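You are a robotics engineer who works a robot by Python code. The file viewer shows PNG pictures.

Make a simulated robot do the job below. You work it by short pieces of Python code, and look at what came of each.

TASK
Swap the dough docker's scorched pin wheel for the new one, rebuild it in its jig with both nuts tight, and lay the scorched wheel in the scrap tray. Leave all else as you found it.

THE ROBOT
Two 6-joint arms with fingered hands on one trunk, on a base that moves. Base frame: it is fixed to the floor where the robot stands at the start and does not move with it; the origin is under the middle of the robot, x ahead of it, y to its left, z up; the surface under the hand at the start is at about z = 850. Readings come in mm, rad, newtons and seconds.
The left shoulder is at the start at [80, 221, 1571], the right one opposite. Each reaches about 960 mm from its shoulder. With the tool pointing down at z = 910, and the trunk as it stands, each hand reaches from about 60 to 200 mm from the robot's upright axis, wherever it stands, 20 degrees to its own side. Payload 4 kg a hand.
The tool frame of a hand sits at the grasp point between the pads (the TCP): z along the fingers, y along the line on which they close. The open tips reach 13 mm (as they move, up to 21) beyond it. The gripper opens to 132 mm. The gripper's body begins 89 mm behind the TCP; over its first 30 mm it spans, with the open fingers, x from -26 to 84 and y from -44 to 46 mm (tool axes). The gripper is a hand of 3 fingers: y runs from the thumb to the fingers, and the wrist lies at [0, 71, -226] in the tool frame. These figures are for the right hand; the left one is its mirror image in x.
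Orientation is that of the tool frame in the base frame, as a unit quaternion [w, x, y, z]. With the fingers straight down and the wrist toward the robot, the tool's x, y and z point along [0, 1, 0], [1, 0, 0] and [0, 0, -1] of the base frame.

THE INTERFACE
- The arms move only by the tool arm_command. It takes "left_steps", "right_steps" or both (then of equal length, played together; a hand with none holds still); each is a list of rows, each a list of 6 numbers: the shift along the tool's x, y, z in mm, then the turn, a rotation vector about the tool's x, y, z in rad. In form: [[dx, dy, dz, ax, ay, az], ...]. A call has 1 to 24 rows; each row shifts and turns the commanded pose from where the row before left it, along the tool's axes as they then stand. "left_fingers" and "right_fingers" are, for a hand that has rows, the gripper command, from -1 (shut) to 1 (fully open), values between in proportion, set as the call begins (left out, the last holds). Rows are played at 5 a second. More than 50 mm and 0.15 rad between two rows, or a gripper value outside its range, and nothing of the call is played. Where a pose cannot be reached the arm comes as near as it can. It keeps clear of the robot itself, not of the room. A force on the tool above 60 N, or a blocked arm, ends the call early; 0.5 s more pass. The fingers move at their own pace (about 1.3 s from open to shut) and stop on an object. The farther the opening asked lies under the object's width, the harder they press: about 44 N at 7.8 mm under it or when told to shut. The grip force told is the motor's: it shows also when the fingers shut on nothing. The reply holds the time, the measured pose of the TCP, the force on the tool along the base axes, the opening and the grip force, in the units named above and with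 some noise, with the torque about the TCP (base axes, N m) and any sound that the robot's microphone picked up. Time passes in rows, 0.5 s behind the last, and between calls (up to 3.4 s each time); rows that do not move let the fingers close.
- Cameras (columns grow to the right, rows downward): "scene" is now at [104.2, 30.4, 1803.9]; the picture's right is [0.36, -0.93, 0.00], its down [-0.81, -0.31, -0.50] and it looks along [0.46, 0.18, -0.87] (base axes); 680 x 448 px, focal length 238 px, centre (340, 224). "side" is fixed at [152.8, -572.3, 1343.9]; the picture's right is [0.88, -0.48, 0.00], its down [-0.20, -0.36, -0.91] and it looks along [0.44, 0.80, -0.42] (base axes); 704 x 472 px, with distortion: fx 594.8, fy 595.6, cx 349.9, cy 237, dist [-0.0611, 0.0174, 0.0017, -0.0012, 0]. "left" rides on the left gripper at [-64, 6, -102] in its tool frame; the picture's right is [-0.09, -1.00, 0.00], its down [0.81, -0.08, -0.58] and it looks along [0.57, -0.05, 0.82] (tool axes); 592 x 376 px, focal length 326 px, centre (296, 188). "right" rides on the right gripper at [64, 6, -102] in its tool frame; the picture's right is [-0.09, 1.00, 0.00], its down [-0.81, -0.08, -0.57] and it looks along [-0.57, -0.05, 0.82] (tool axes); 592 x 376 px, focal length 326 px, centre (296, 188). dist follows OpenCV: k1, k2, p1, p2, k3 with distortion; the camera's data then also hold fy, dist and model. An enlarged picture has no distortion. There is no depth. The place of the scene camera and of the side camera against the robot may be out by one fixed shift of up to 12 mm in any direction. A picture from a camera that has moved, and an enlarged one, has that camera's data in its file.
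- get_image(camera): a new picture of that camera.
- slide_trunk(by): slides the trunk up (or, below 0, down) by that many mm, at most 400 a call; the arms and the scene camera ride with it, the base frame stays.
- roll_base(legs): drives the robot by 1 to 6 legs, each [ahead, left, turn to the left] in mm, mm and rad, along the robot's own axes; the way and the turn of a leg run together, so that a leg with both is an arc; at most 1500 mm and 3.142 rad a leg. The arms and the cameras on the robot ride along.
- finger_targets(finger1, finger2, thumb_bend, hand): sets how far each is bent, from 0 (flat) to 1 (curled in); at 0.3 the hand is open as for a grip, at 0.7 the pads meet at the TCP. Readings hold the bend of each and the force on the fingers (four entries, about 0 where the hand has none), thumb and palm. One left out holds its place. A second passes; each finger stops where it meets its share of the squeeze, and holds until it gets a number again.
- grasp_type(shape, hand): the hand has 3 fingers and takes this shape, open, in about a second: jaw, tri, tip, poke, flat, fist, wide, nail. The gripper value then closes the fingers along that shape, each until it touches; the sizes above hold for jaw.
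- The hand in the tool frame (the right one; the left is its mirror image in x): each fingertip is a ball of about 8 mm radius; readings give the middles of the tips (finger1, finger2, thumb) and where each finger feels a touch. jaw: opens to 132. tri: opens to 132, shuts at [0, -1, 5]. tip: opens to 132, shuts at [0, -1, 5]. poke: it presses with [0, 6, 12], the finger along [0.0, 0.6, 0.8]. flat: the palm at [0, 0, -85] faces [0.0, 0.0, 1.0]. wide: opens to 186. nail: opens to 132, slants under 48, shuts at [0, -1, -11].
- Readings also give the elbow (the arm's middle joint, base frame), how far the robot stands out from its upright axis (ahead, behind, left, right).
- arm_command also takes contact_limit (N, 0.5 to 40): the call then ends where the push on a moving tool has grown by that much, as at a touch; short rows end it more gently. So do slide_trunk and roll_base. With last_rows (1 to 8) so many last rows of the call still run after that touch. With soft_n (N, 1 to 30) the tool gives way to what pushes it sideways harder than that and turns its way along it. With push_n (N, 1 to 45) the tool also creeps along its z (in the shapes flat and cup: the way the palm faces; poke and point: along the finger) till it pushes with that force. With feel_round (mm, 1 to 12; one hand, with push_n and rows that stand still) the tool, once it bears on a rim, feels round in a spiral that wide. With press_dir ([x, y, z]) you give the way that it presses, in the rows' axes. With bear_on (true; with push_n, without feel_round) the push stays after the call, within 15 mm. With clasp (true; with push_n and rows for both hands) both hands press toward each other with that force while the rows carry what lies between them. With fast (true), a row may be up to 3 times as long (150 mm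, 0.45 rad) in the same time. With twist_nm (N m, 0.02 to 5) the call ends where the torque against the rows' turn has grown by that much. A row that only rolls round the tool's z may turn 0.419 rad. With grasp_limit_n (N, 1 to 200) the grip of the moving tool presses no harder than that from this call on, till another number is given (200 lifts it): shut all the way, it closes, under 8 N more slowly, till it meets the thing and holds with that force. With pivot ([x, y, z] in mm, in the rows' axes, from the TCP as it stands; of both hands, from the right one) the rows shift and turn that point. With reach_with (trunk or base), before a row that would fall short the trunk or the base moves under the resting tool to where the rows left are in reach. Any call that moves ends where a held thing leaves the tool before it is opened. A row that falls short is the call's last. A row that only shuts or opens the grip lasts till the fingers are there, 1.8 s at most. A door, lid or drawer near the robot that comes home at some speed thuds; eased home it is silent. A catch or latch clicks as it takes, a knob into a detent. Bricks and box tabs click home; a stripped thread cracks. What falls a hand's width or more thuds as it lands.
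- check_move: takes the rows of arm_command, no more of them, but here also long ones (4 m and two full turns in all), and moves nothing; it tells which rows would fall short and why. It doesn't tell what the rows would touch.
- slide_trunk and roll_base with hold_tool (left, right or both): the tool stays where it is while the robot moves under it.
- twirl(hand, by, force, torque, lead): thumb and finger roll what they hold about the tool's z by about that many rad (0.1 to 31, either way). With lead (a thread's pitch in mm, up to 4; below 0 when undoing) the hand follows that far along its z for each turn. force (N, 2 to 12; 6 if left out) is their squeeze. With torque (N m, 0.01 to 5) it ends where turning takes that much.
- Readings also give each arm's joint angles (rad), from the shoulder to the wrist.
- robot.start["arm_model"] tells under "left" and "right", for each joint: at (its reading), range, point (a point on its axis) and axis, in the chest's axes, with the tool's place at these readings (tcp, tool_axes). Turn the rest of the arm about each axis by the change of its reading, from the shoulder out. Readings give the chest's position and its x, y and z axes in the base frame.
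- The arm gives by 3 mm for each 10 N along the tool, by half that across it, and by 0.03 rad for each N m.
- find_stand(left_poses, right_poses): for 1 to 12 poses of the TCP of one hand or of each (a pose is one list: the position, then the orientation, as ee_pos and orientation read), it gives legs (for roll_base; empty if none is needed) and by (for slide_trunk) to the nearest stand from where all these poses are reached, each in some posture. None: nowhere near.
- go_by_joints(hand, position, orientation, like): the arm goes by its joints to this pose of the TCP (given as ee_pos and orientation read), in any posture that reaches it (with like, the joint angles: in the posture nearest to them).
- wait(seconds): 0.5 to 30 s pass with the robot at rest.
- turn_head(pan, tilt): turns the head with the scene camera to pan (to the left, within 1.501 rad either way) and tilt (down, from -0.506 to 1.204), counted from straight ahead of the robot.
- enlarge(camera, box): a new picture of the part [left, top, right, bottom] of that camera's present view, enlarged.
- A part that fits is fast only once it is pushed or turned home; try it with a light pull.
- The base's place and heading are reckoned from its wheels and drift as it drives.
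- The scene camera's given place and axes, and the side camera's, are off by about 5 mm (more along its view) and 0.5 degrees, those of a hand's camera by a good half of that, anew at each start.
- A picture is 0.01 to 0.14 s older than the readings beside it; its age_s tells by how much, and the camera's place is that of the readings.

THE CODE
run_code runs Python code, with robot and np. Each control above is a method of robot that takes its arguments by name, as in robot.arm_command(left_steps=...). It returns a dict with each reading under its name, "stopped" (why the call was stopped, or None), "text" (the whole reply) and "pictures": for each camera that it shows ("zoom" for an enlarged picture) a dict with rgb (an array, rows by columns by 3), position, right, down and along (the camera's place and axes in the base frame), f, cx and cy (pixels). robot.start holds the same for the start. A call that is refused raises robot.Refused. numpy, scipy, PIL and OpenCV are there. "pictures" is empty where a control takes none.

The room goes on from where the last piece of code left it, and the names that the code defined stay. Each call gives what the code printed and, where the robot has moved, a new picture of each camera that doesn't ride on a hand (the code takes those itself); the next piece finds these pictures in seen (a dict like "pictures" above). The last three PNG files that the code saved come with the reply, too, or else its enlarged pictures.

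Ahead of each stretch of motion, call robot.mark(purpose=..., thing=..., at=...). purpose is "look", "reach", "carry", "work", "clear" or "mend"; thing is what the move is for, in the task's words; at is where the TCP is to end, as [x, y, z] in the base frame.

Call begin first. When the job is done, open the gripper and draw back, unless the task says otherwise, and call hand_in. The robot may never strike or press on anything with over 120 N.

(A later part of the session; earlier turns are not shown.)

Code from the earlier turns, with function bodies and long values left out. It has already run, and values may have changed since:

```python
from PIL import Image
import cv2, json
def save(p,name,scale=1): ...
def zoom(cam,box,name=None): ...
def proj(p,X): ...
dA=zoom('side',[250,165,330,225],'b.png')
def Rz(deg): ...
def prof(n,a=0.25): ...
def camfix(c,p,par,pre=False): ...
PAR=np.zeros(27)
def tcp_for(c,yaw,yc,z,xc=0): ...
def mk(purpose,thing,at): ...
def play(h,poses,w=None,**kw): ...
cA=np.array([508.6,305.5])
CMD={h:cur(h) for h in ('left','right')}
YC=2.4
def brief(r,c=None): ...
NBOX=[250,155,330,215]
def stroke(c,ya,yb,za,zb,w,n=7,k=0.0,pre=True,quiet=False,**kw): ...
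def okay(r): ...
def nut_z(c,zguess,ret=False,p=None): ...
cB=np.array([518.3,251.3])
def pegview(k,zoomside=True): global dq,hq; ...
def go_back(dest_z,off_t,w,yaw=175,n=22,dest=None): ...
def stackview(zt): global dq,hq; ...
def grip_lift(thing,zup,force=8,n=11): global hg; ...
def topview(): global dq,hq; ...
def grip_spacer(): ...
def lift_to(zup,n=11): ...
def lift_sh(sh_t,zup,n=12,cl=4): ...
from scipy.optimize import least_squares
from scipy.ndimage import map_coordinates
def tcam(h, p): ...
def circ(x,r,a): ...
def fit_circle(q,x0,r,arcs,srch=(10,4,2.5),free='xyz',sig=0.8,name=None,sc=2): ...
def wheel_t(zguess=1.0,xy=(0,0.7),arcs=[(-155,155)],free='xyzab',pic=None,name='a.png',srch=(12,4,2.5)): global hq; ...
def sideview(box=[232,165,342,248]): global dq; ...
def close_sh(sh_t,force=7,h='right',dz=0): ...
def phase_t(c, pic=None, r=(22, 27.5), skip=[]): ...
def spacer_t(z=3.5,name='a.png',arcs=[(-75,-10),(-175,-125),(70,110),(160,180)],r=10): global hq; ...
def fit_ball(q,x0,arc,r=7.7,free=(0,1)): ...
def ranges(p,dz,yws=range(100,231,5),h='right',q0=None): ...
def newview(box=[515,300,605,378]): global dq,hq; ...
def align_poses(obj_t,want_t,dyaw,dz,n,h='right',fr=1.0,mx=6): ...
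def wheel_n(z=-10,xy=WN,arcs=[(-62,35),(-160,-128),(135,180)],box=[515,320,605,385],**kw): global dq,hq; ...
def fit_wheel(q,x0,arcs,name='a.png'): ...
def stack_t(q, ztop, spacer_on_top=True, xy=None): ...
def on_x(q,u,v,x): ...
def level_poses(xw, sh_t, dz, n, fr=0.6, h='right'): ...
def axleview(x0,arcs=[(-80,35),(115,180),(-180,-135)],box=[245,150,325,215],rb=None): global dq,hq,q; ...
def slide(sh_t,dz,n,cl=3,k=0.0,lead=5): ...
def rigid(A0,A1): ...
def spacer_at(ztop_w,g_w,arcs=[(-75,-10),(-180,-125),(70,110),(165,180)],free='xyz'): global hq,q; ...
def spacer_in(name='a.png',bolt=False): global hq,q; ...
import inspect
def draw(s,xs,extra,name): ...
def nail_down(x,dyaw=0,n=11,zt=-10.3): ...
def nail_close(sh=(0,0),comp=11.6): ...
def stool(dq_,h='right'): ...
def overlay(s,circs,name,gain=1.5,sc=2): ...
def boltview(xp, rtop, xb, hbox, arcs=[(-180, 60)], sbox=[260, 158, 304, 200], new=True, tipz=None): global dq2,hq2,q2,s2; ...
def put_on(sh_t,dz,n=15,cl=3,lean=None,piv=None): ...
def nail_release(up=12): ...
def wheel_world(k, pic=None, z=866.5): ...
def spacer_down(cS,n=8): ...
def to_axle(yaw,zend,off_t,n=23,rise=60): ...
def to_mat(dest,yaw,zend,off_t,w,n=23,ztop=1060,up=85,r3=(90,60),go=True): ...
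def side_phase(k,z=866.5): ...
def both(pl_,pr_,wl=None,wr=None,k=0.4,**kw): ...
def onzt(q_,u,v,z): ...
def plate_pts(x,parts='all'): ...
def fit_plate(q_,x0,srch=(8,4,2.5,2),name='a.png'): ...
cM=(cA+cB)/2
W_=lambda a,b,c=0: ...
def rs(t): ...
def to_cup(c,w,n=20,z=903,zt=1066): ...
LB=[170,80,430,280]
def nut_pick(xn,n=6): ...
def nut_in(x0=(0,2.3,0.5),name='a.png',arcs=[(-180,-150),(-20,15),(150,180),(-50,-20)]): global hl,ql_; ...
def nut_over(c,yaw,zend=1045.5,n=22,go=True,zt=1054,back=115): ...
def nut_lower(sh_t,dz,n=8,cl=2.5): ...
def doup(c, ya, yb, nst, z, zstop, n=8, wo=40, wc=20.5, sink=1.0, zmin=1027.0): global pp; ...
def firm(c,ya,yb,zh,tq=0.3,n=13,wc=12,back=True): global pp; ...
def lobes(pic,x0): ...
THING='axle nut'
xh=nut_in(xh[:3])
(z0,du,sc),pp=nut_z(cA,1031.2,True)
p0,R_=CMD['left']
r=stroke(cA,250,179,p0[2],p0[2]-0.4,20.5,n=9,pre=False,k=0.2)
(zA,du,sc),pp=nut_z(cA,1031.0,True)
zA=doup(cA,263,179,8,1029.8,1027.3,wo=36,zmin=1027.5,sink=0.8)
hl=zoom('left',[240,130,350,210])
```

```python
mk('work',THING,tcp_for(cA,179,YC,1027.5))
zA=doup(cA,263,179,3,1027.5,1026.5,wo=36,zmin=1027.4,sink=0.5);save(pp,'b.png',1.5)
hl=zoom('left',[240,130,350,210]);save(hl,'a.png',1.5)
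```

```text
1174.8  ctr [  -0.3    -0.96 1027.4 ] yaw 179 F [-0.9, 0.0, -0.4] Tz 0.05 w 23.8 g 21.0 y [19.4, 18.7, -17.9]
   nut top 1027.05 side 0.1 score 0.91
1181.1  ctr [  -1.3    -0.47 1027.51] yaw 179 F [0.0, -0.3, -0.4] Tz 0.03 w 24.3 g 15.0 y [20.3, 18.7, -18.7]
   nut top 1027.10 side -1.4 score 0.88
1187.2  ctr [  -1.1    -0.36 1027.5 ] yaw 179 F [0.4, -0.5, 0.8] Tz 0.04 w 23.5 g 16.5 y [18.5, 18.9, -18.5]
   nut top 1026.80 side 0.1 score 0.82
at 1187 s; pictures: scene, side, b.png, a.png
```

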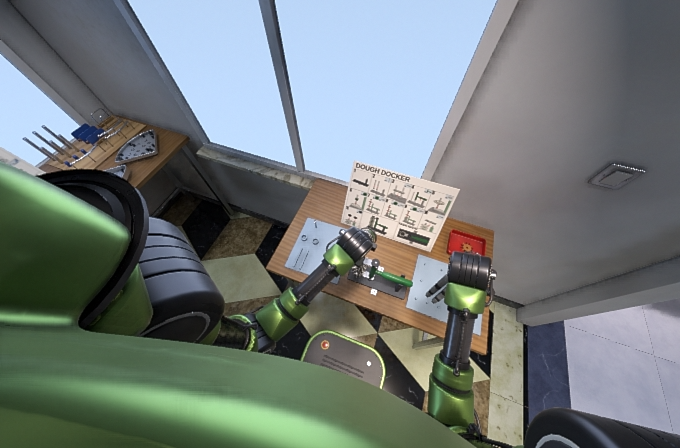

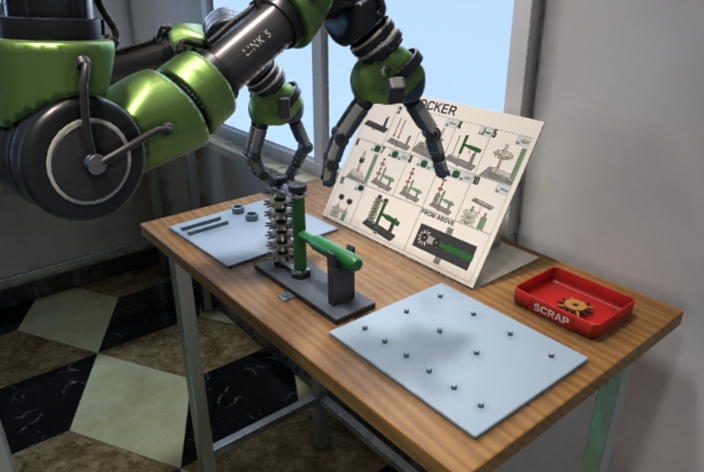

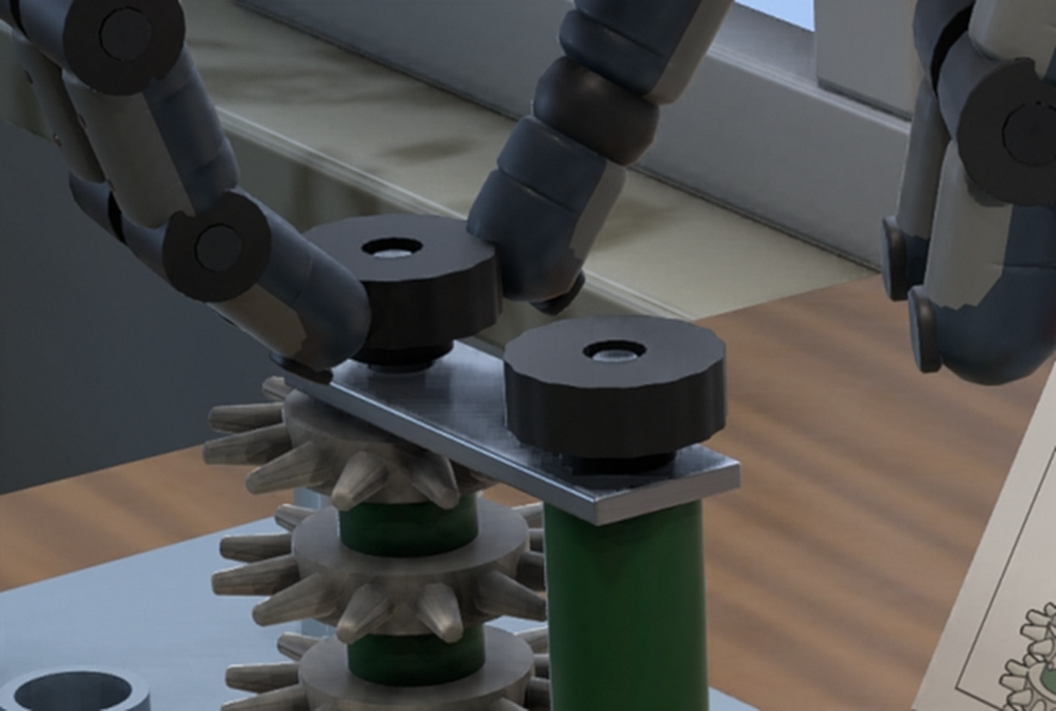

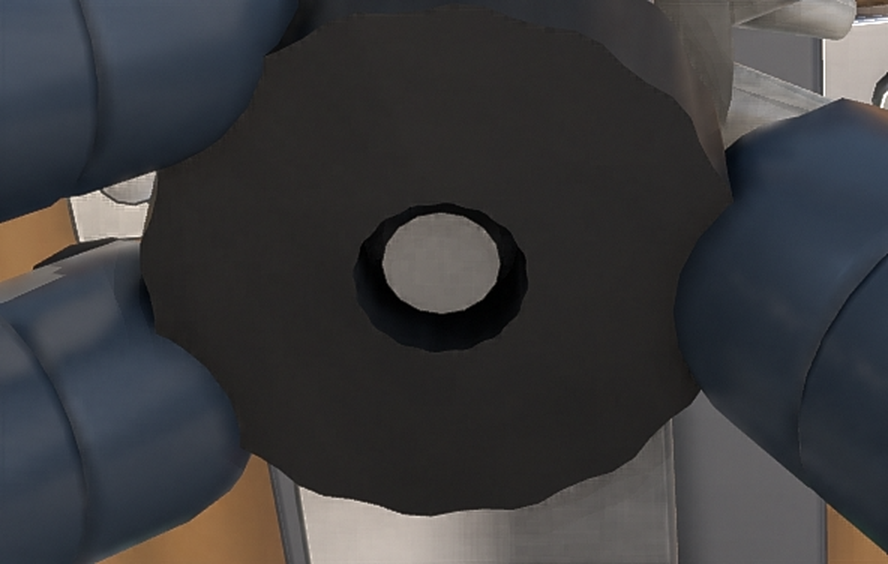

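```python
src=inspect.getsource(firm).replace('zh,40,','zh,36,');exec(src)
mk('work',THING,tcp_for(cA,179,YC,1027.2))
for i in range(2):
    r=firm(cA,262,179,1027.5,n=15)
    (zm,du,sc),pp=nut_z(cA,1026.4,True);print('   nut top %.2f side %.1f score %.2f'%(zm,du,sc))
    if not okay(r) or abs(r['left_torque'][2])>0.1: break
save(pp,'b.png',1.5);hl=zoom('left',[240,130,350,210]);save(hl,'a.png',1.5)
```

```text
1195.4  ctr [   0.      0.85 1026.72] yaw 179 F [-0.3, -1.3, -1.6] Tz 0.03 w 24.0 g 44.0 y [18.9, 18.3, -17.4]
   tips [[-12.5, 18.9, 5.0], [12.7, 18.3, 4.3], [0.4, -17.4, 2.3]] [21.9, 21.5, 0.0, 0.0, 39.4, 0.1] T [-0.04, 0.09, 0.03]
   nut top 1027.70 side -1.2 score 0.76
1203.7 stopped in row 14 (left hand): the torque grew by the amount asked; the commanded pose is now the measured one ctr [   0.72    1.44 1026.23] yaw 199 F [0.6, 0.1, -0.2] Tz 0.27 w 23.7 g 43.9 y [17.3, 20.3, -16.8]
   tips [[-11.8, 17.3, 3.6], [11.2, 20.3, 5.1], [-0.1, -16.8, 2.1]] [23.4, 31.7, 0.1, 0.0, 41.8, 0.0] T [-0.1, 0.13, 0.27]
   nut top 1026.30 side -0.4 score 0.70
at 1204 s; pictures: scene, side, b.png, a.png
```

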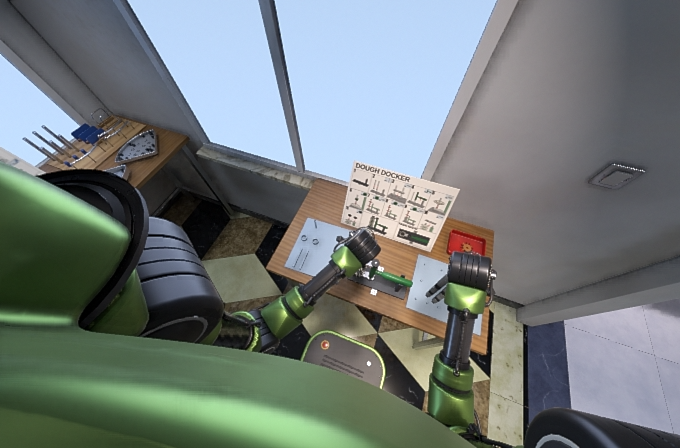

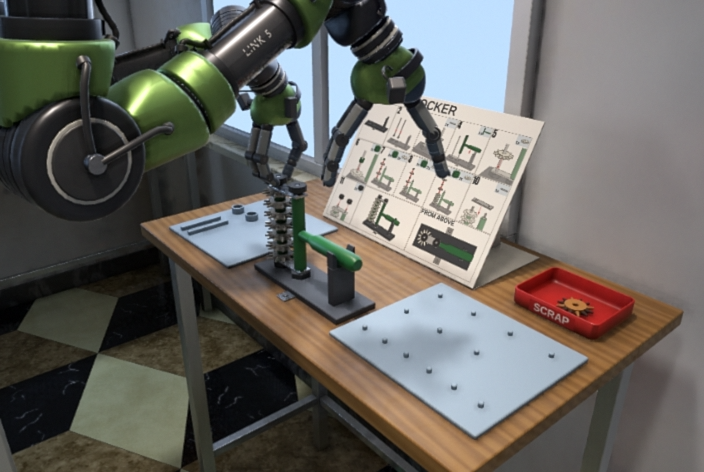

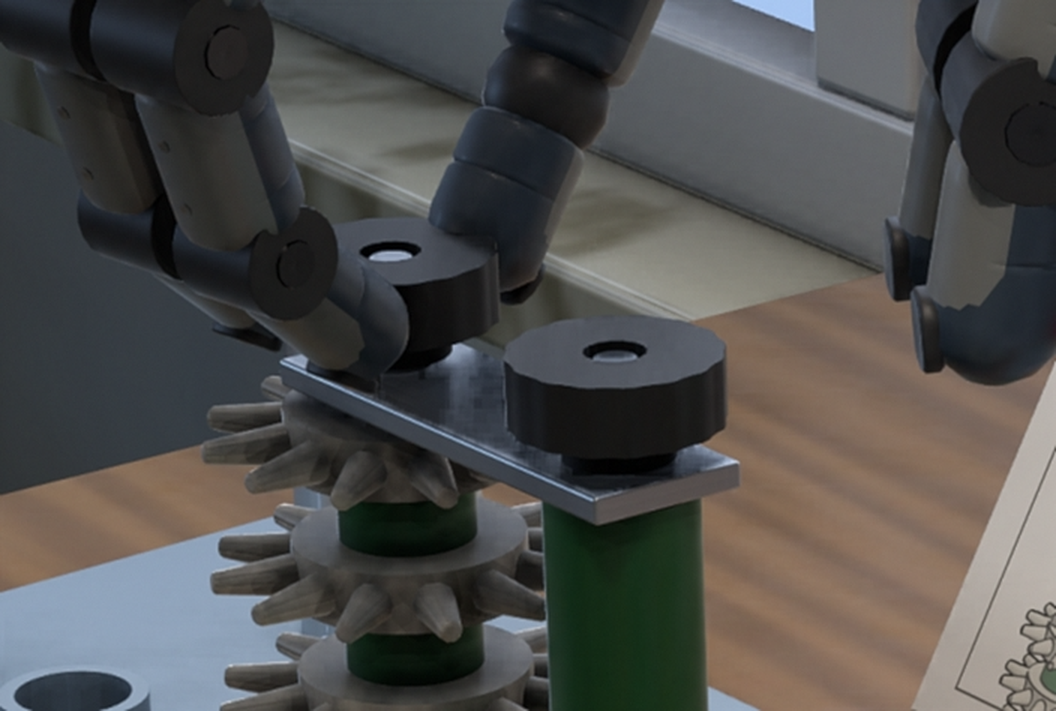

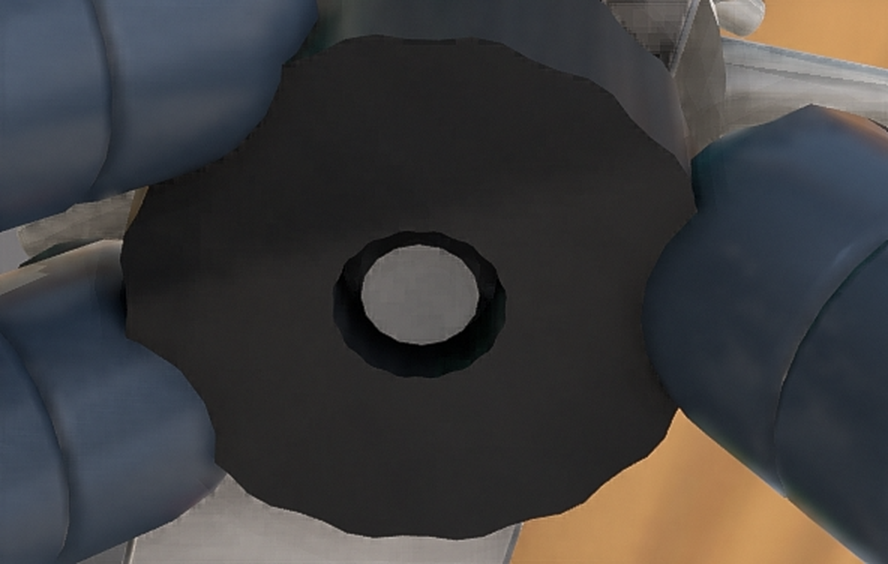

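```python
hl=zoom('left',LB);print(lobes(hl,[1.7,3.3,0.8]))
p0,R_=CMD['left'];piv=np.array([1.7,3.0,0]);O=p0+R_@piv
poses=[]
for x_ in prof(10,0.2):
    R1=Rz(-10*x_)@R_;poses.append((O-R1@piv,R1))
mk('work',THING,poses[-1][0])
r=play('left',poses,k=0.0,twist_nm=0.15,quiet=True);brief(r,cA);print(r['left_fingertips'],r['left_finger forces'],r['left_torque'])
save(zoom('side',NBOX),'b.png',1.5);hl=zoom('left',LB);save(hl,'a.png',1.5);print(lobes(hl,[3,3,0.8]))
```

```text
(array([0.38, 2.8 , 0.8 ]), [(12, np.float64(0.079), np.float64(15.9)), (14, np.float64(0.033), np.float64(18.5)), (16, np.float64(0.233), np.float64(22.0)), (18, np.float64(0.403), np.float64(2.6))])
1206.6  ctr [  -0.17    0.31 1026.52] yaw 189 F [-1.0, 0.9, 1.7] Tz 0.44 w 23.6 g 43.8 y [15.3, 19.8, -16.8]
[[-11.7, 15.3, 4.6], [11.4, 19.8, 5.0], [-0.1, -16.8, 2.1]] [17.0, 29.4, 0.0, 0.0, 44.1, 0.0] [-0.06, -0.01, 0.44]
(array([3.19, 1.88, 0.8 ]), [(12, np.float64(0.226), np.float64(21.3)), (14, np.float64(0.438), np.float64(21.5)), (16, np.float64(0.439), np.float64(20.0)), (18, np.float64(0.356), np.float64(17.7))])
at 1207 s; pictures: scene, side, b.png, a.png
```

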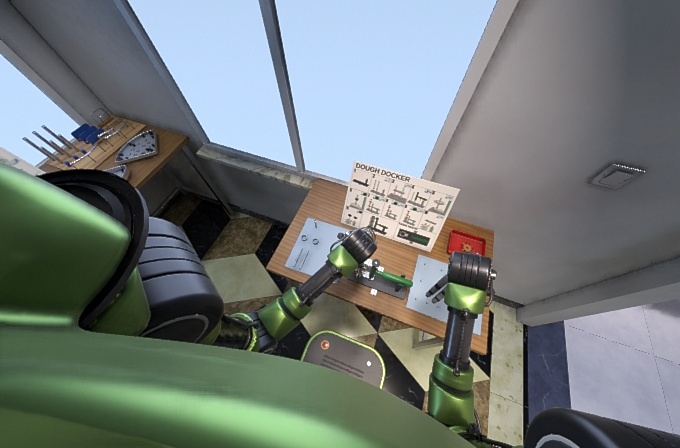

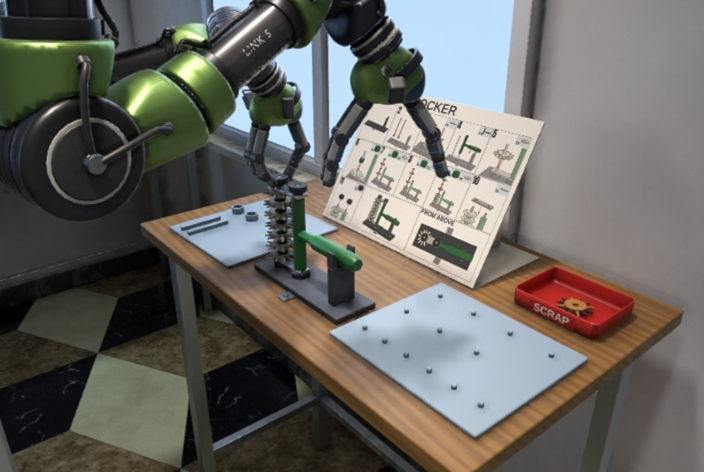

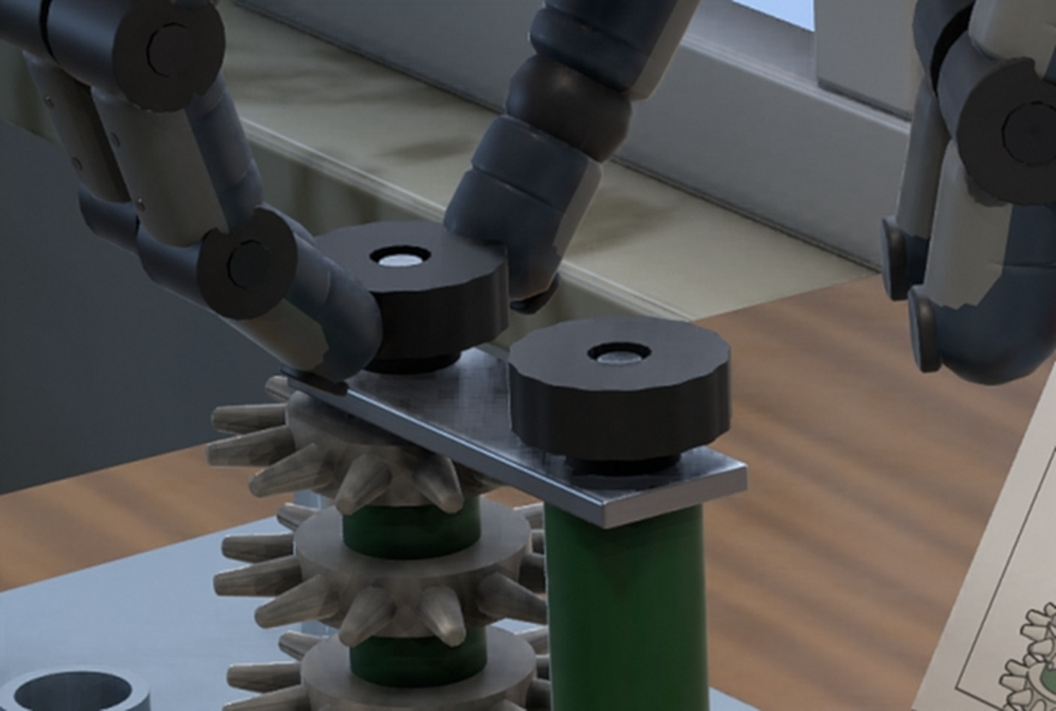

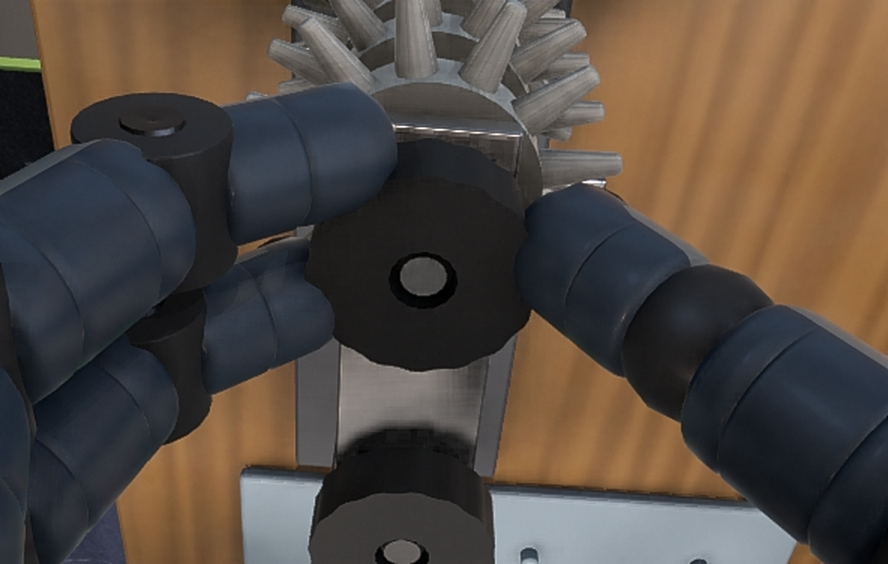

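```python
save(zoom('side',[322,165,480,280]),'a.png',1.8);save(zoom('scene',[338,160,465,245]),'b.png',1.8)
nb0=zoom('side',[282,176,312,198]);save(nb0,'c.png',1.3)
```

```text
at 1207 s; pictures: a.png, b.png, c.png
```

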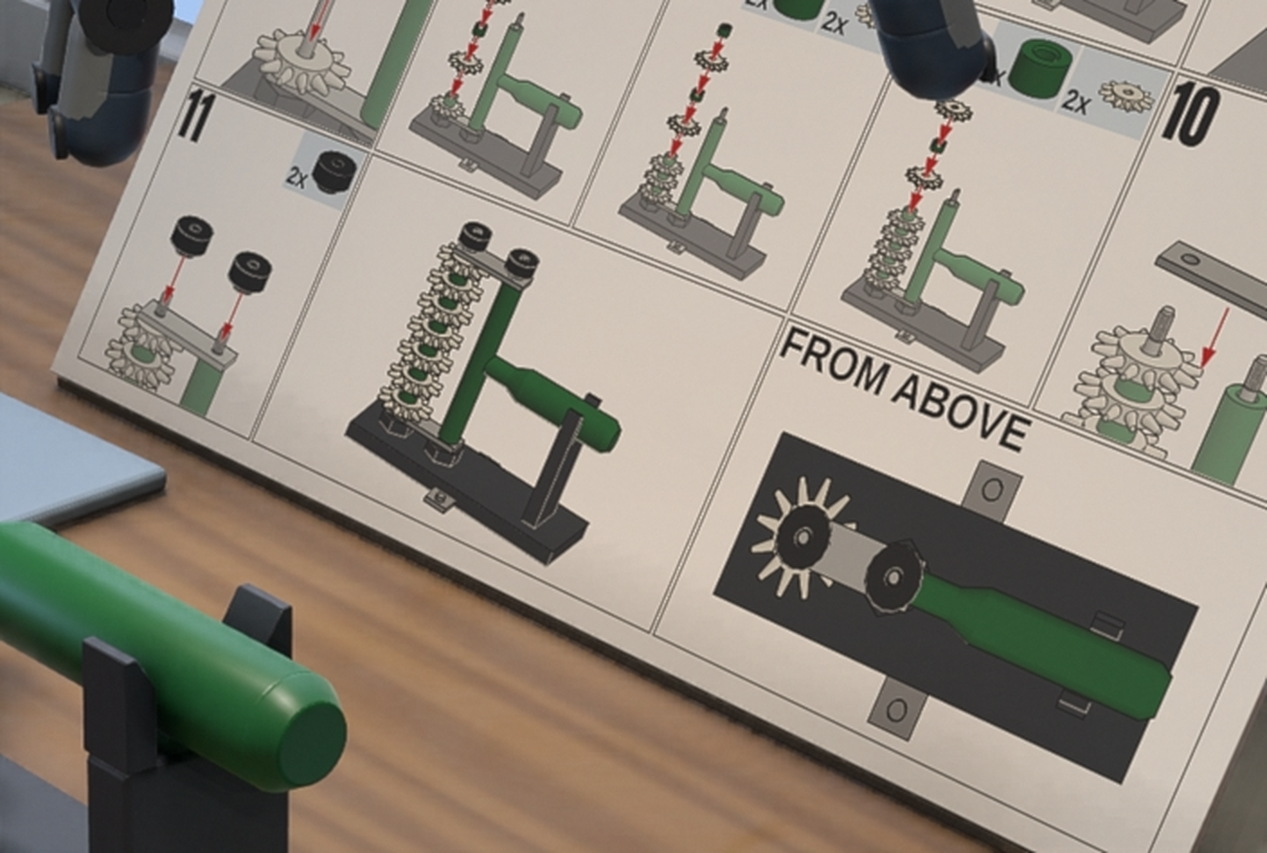

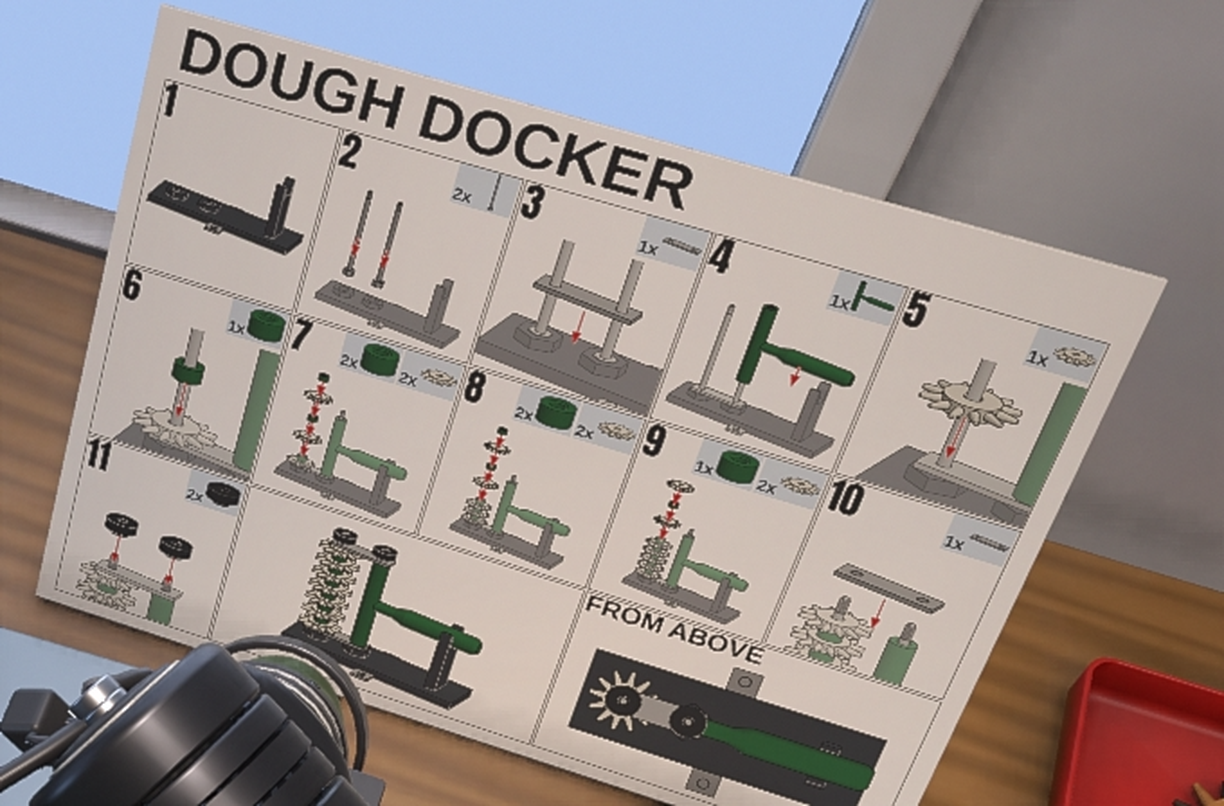

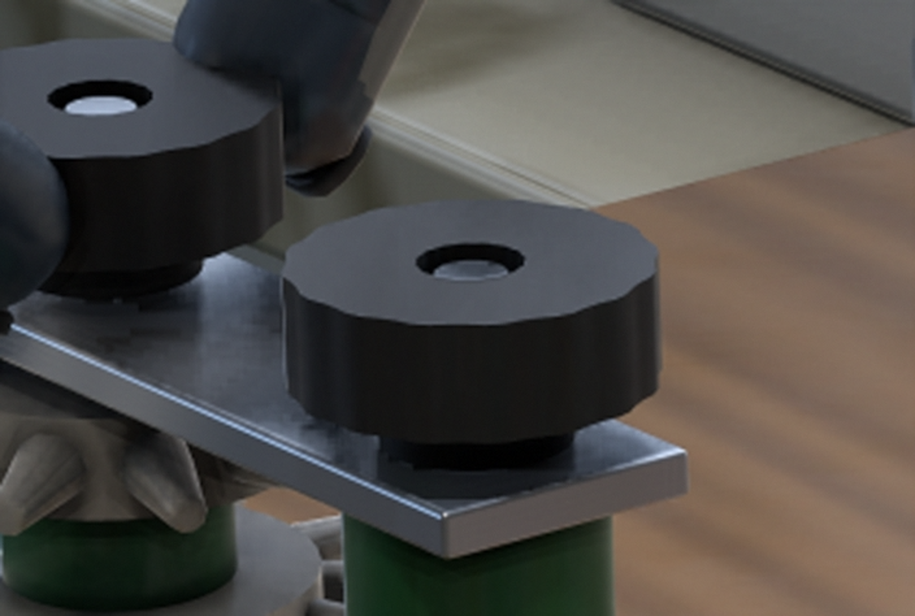

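```python
tgt=np.r_[cM,1020.]
for k,v in list(globals().items()):
    if isinstance(v,dict) and 'rgb' in v and 'position' in v and np.linalg.norm(np.array(v['position'])-[152.8,-572.3,1343.9])<30:
        u,w_=proj(v,tgt)
        if 0<u<v['rgb'].shape[1] and 0<w_<v['rgb'].shape[0]: print(k,round(v['f']),round(u),round(w_),v.get('file'),v.get('time_s'))
import glob,os
print(sorted(glob.glob('*.png'),key=os.path.getmtime)[:60])
```

```text
dA 4686 371 148 None None
dG 1267 45 225 None None
dH 895 233 22 None None
zs1 1871 186 217 None None
zs2 4320 406 246 None None
pp 4679 371 227 None None
zs3 4320 406 246 None None
dA2 4686 371 148 None None
dA3 4686 371 148 None None
dA4 4686 371 148 None None
dA5 4686 371 148 None None
dA6 4686 371 148 None None
dA7 4686 371 148 None None
dA8 4686 371 148 None None
dA9 4686 371 187 None None
dT 2163 306 68 None None
dA10 4320 442 173 None None
dA11 4686 371 148 None None
p_ 4686 371 148 None None
pq 4679 371 227 None None
dc1 4315 697 137 None None
dP 4679 371 227 None None
dp1 4679 371 227 None None
dp2 4679 371 227 None None
dp3 3746 367 244 None None
dW 4686 371 148 None None
dw 4130 404 165 None None
dw2 4130 404 165 None None
dw3 3598 397 266 None None
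ds 4130 404 131 None None
ds1 4130 404 131 None None
ds2 4130 404 131 None None
ds3 3598 397 266 None None
dq 5980 446 309 None None
s1_ 595 292 184 None None
S 595 292 184 None None
dq2 6690 469 289 None None
nb0 9131 280 185 None None
['a.png', 'b.png', 'c.png']
at 1207 s; pictures: none, as the robot has not moved
```

```python
save(dA,'a.png',1.7);print(dA['cx'],dA['cy'],dA['rgb'].shape)
now=zoom('side',[250,160,330,220]);print(now['f'],now['cx'],now['cy']);save(now,'b.png',1.7)
```

```text
824.9 568.1 (474, 704, 3)
4685.9 824.9 607.5
at 1207 s; pictures: a.png, b.png
```

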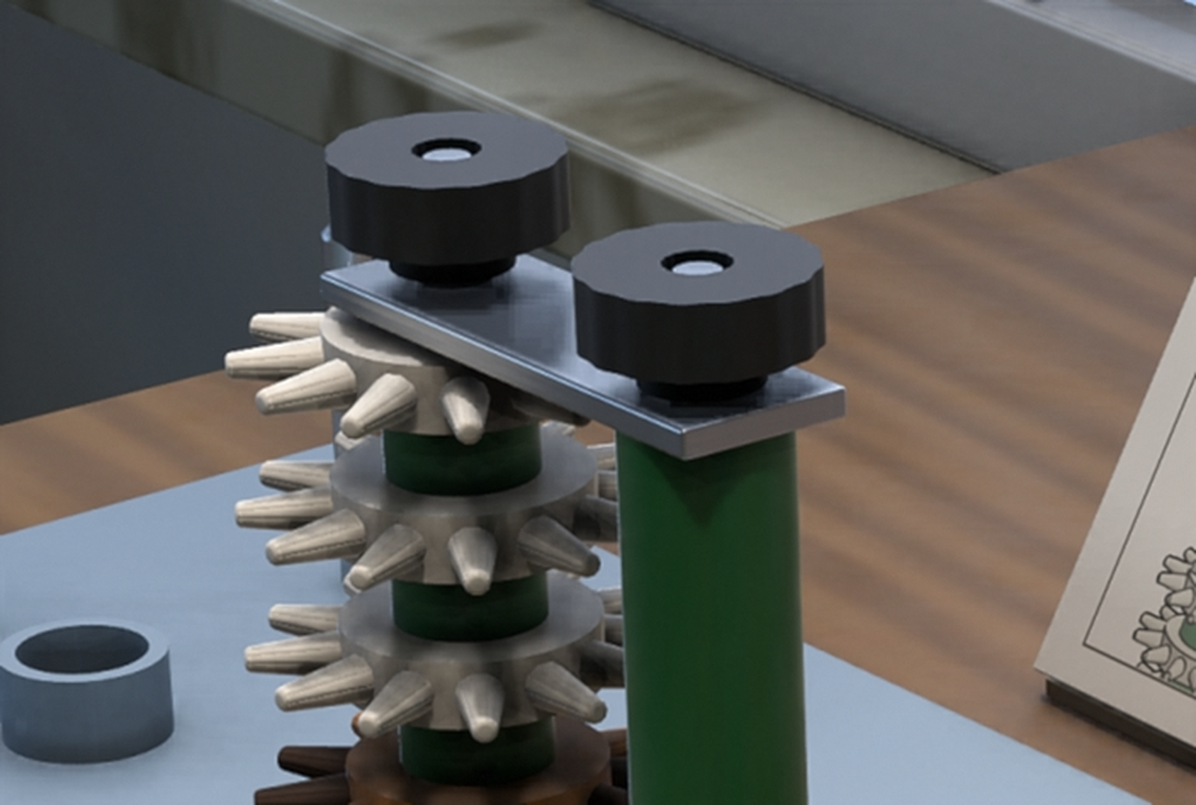

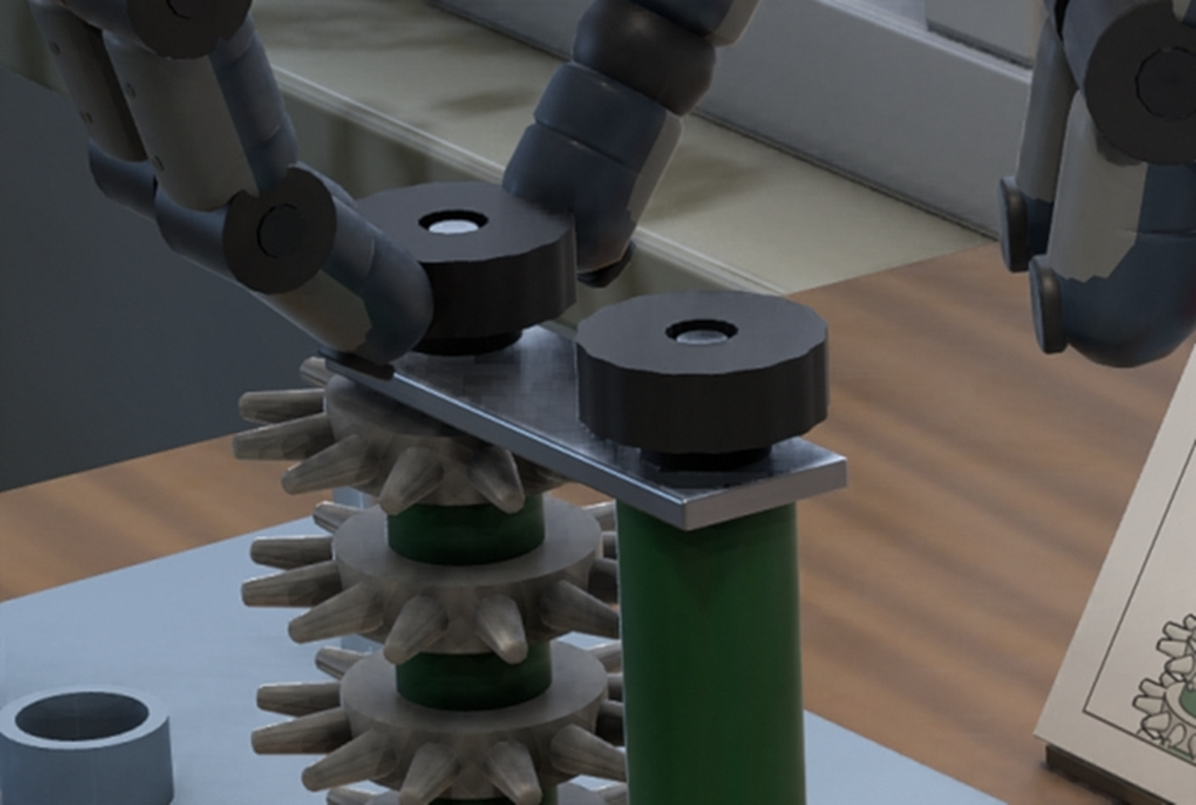

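```python
p0,R_=CMD['left'];mk('clear',THING,p0+[0,0,22])
r=play('left',[(p0+[0,0,z_],R_) for z_ in (0.05,0.3,3,9,16,20.5,22)],w=42,k=0.3);
nows=[zoom('side',[250,165,330,225]) for i in range(4)];now=dict(nows[0]);now['rgb']=np.mean([n_['rgb'].astype(float) for n_ in nows],0)
save(now,'b.png',1.7)
def crop(p,u,v): return cv2.resize(p['rgb'].astype(np.float32)[int(v)-16:int(v)+16,int(u)-32:int(u)+32],None,fx=9,fy=9,interpolation=cv2.INTER_CUBIC)
def holefit(p,u,v):
    # model: dark hole ellipse in a grey face, with the bright tip's ellipse inside it
    g=p['rgb'].astype(float).mean(2)[int(v)-13:int(v)+14,int(u)-27:int(u)+28];Y,X=np.mgrid[int(v)-13:int(v)+14,int(u)-27:int(u)+28]
    def ell(cx,cy,a,b,s):
        x=X-cx;y=Y-cy+0.03*x;d=np.sqrt((x/a)**2+(y/b)**2);gr=np.sqrt((x/a**2)**2+(y/b**2)**2)/np.maximum(d,1e-6);return 1/(1+np.exp(np.clip((d-1)/np.maximum(gr,1e-6)/s,-40,40)))
    def mod(t):
        H=ell(t[0],t[1],t[2],t[3],t[9]);T=ell(t[0]+t[4],t[1]+t[5],t[2]*0.69,t[3]*0.69,t[9]);return t[6]*(1-H)+H*(t[7]*(1-T)+t[8]*T)
    o=least_squares(lambda t:(mod(t)-g).ravel(),[u,v,20.5,6.5,0,3,70,5,160,0.5]);return o.x,np.std(o.fun)
for nm,p_ in (('start',dA),('now',now)):
    for k,(u,v) in (('A',(262,88)),('B',(410,154))):
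        t,e=holefit(p_,u,v);print(nm,k,np.round(t,2),'%.1f'%e)
im=np.vstack([np.hstack([crop(p_,262,88),crop(p_,410,154)]) for p_ in (dA,now)]);Image.fromarray(np.clip(im,0,255).astype(np.uint8)).save('a.png')
```

```text
t 1209.3 stopped: None
left pos [510.1, 305.0, 1048.8] yaw 188.6 tilt [-0.5   0.13] F [0.4, 0.3, -0.4] T [-0.02, -0.01, 0.0] w 42.6 gf 0.0 tip
   tips [[-12.2, 28.7, 5.0], [12.7, 29.0, 4.9], [-0.1, -30.7, 4.0]] ff [0.0, 0.0, 0.0, 0.0, 0.0, 0.1] q [-0.51, -0.147, 0.0, 2.035, -0.318, -1.269, -2.665]
{"left joints allow a turn about the tool's z of": [0.175, -1.222]}
   err [-1.91 -2.26  0.6 ]
start A [262.33  87.5   20.52   6.41   0.33   4.06 110.41  11.18 188.09   0.4 ] 5.0
start B [409.99 154.06  21.29   7.     0.12   4.21 109.91  10.3  187.04   0.4 ] 5.1
now A [262.65  87.76  20.49   6.46   0.37   3.99  86.4    4.38 175.35   0.41] 4.4
now B [410.09 154.05  21.24   6.82   0.25   4.5   89.64   7.63  95.     0.41] 6.4
at 1209 s; pictures: scene, side, b.png, a.png
```

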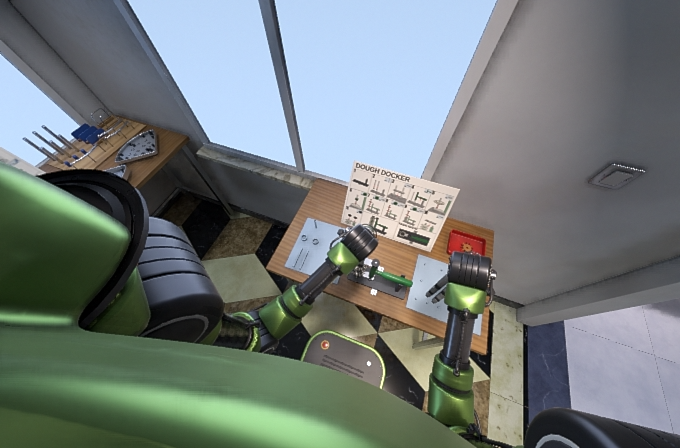

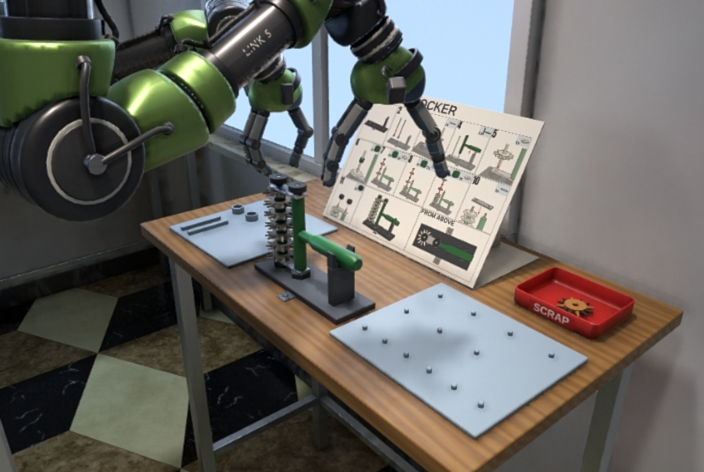

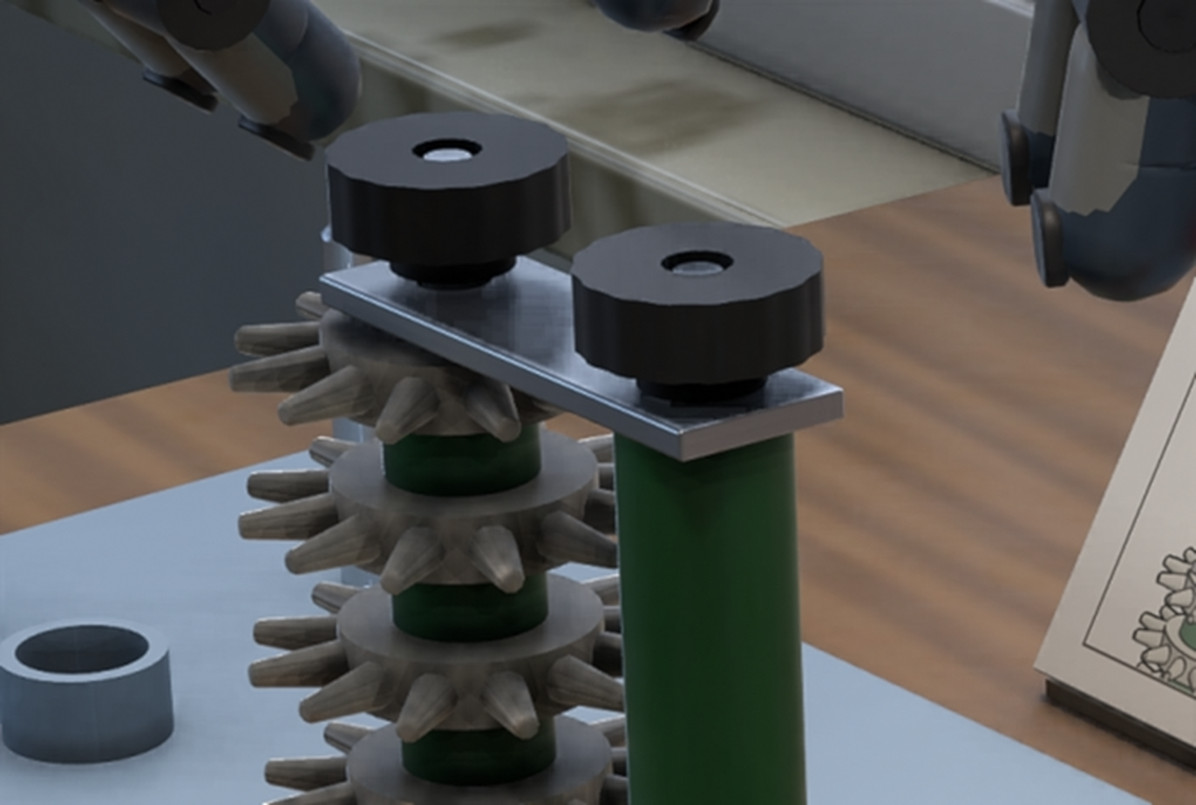

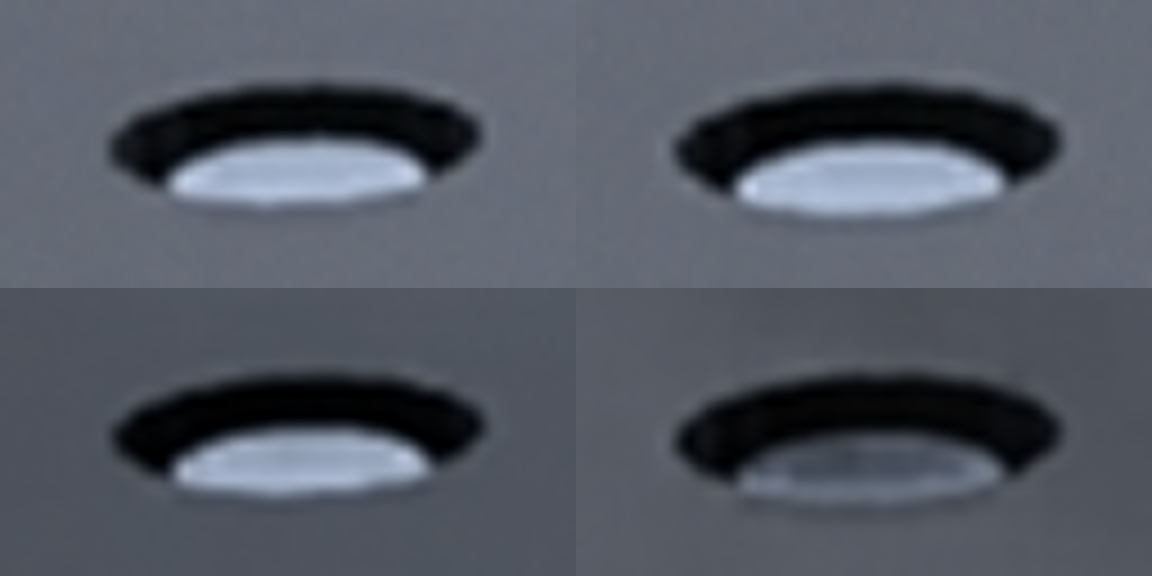

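```python
def rimfit(p,c,ztop):
    s_=camfix('side',p,PAR);g=cv2.GaussianBlur(p['rgb'].astype(np.float32).mean(2),(0,0),0.6)
    x_,e=fit_circle(s_,np.r_[c,ztop],15.2,[(-180,180)],free='xz',srch=(5,3,2))
    a=np.radians(np.arange(195,300,0.5));rr=np.arange(13.2,17.2,0.02);R1=[]
    for an in a:
        P=proj(s_,x_[:3]+np.c_[rr*np.cos(an),rr*np.sin(an),0*rr]);V=map_coordinates(g,[P[:,1]-.5,P[:,0]-.5],order=3);d=-np.gradient(V);w_=np.maximum(d-0.5*d.max(),0);R1.append((w_*rr).sum()/w_.sum())
    R1=np.array(R1);best=[]
    for n_ in (12,13,14,15,16,18):
        A_=np.c_[np.cos(n_*a),np.sin(n_*a),np.ones(len(a)),a-a.mean(),(a-a.mean())**2];s2_,res,_,_=np.linalg.lstsq(A_,R1,rcond=None)
        best.append((float(np.sqrt(res[0]/len(a))),n_,float(np.hypot(*s2_[:2])),float(np.degrees(np.angle(np.exp(1j*(np.arctan2(s2_[1],s2_[0])-n_*np.radians(247)))))/n_),float(s2_[2])))
    return x_[:3],np.round(min(best),3),R1
out={}
for nm,p_ in (('start',dA),('now',now)):
    for k,c,z in (('A',cA,1026.3),('B',cB,1026.5)):
        out[nm,k]=rimfit(p_,c,z);print(nm,k,np.round(out[nm,k][0],3),out[nm,k][1])
def edge_v(p,u0,u1,v0,v1,sg):
    g=p['rgb'].astype(float).mean(2)[v0:v1,u0:u1].mean(1);g=np.interp(np.arange(0,len(g)-1,0.02),np.arange(len(g)),g);lo,hi=g[:40].mean(),g[-40:].mean();return v0+((g-hi)/(lo-hi)).sum()*0.02
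for nm,p_ in (('start',dA),('now',now)): print(nm,'B far hole rim %.2f tip far edge %.2f | A %.2f %.2f'%(edge_v(p_,405,415,143,151,1),edge_v(p_,405,415,150,157,1),edge_v(p_,258,268,77,85,1),edge_v(p_,258,268,84,91,1)))
big=lambda p:cv2.resize(p['rgb'].astype(np.float32)[55:245,180:500],None,fx=3,fy=3,interpolation=cv2.INTER_CUBIC)
Image.fromarray(np.clip(np.vstack([big(dA)*1.5,big(now)*1.8]),0,255).astype(np.uint8)).save('a.png')
```

```text
start A [ 509.    305.5  1026.06] [ 0.05 16.    0.2  -9.21 14.89]
start B [ 518.64  251.3  1026.23] [ 0.06 16.    0.21 -9.01 14.82]
now A [ 509.03  305.5  1025.98] [ 0.06 16.    0.18 -8.18 14.87]
now B [ 518.66  251.3  1026.19] [ 0.04 16.    0.2   5.72 14.87]
start B far hole rim 147.19 tip far edge 153.49 | A 81.25 87.22
now B far hole rim 147.51 tip far edge 153.71 | A 81.42 87.36
at 1209 s; pictures: a.png
```

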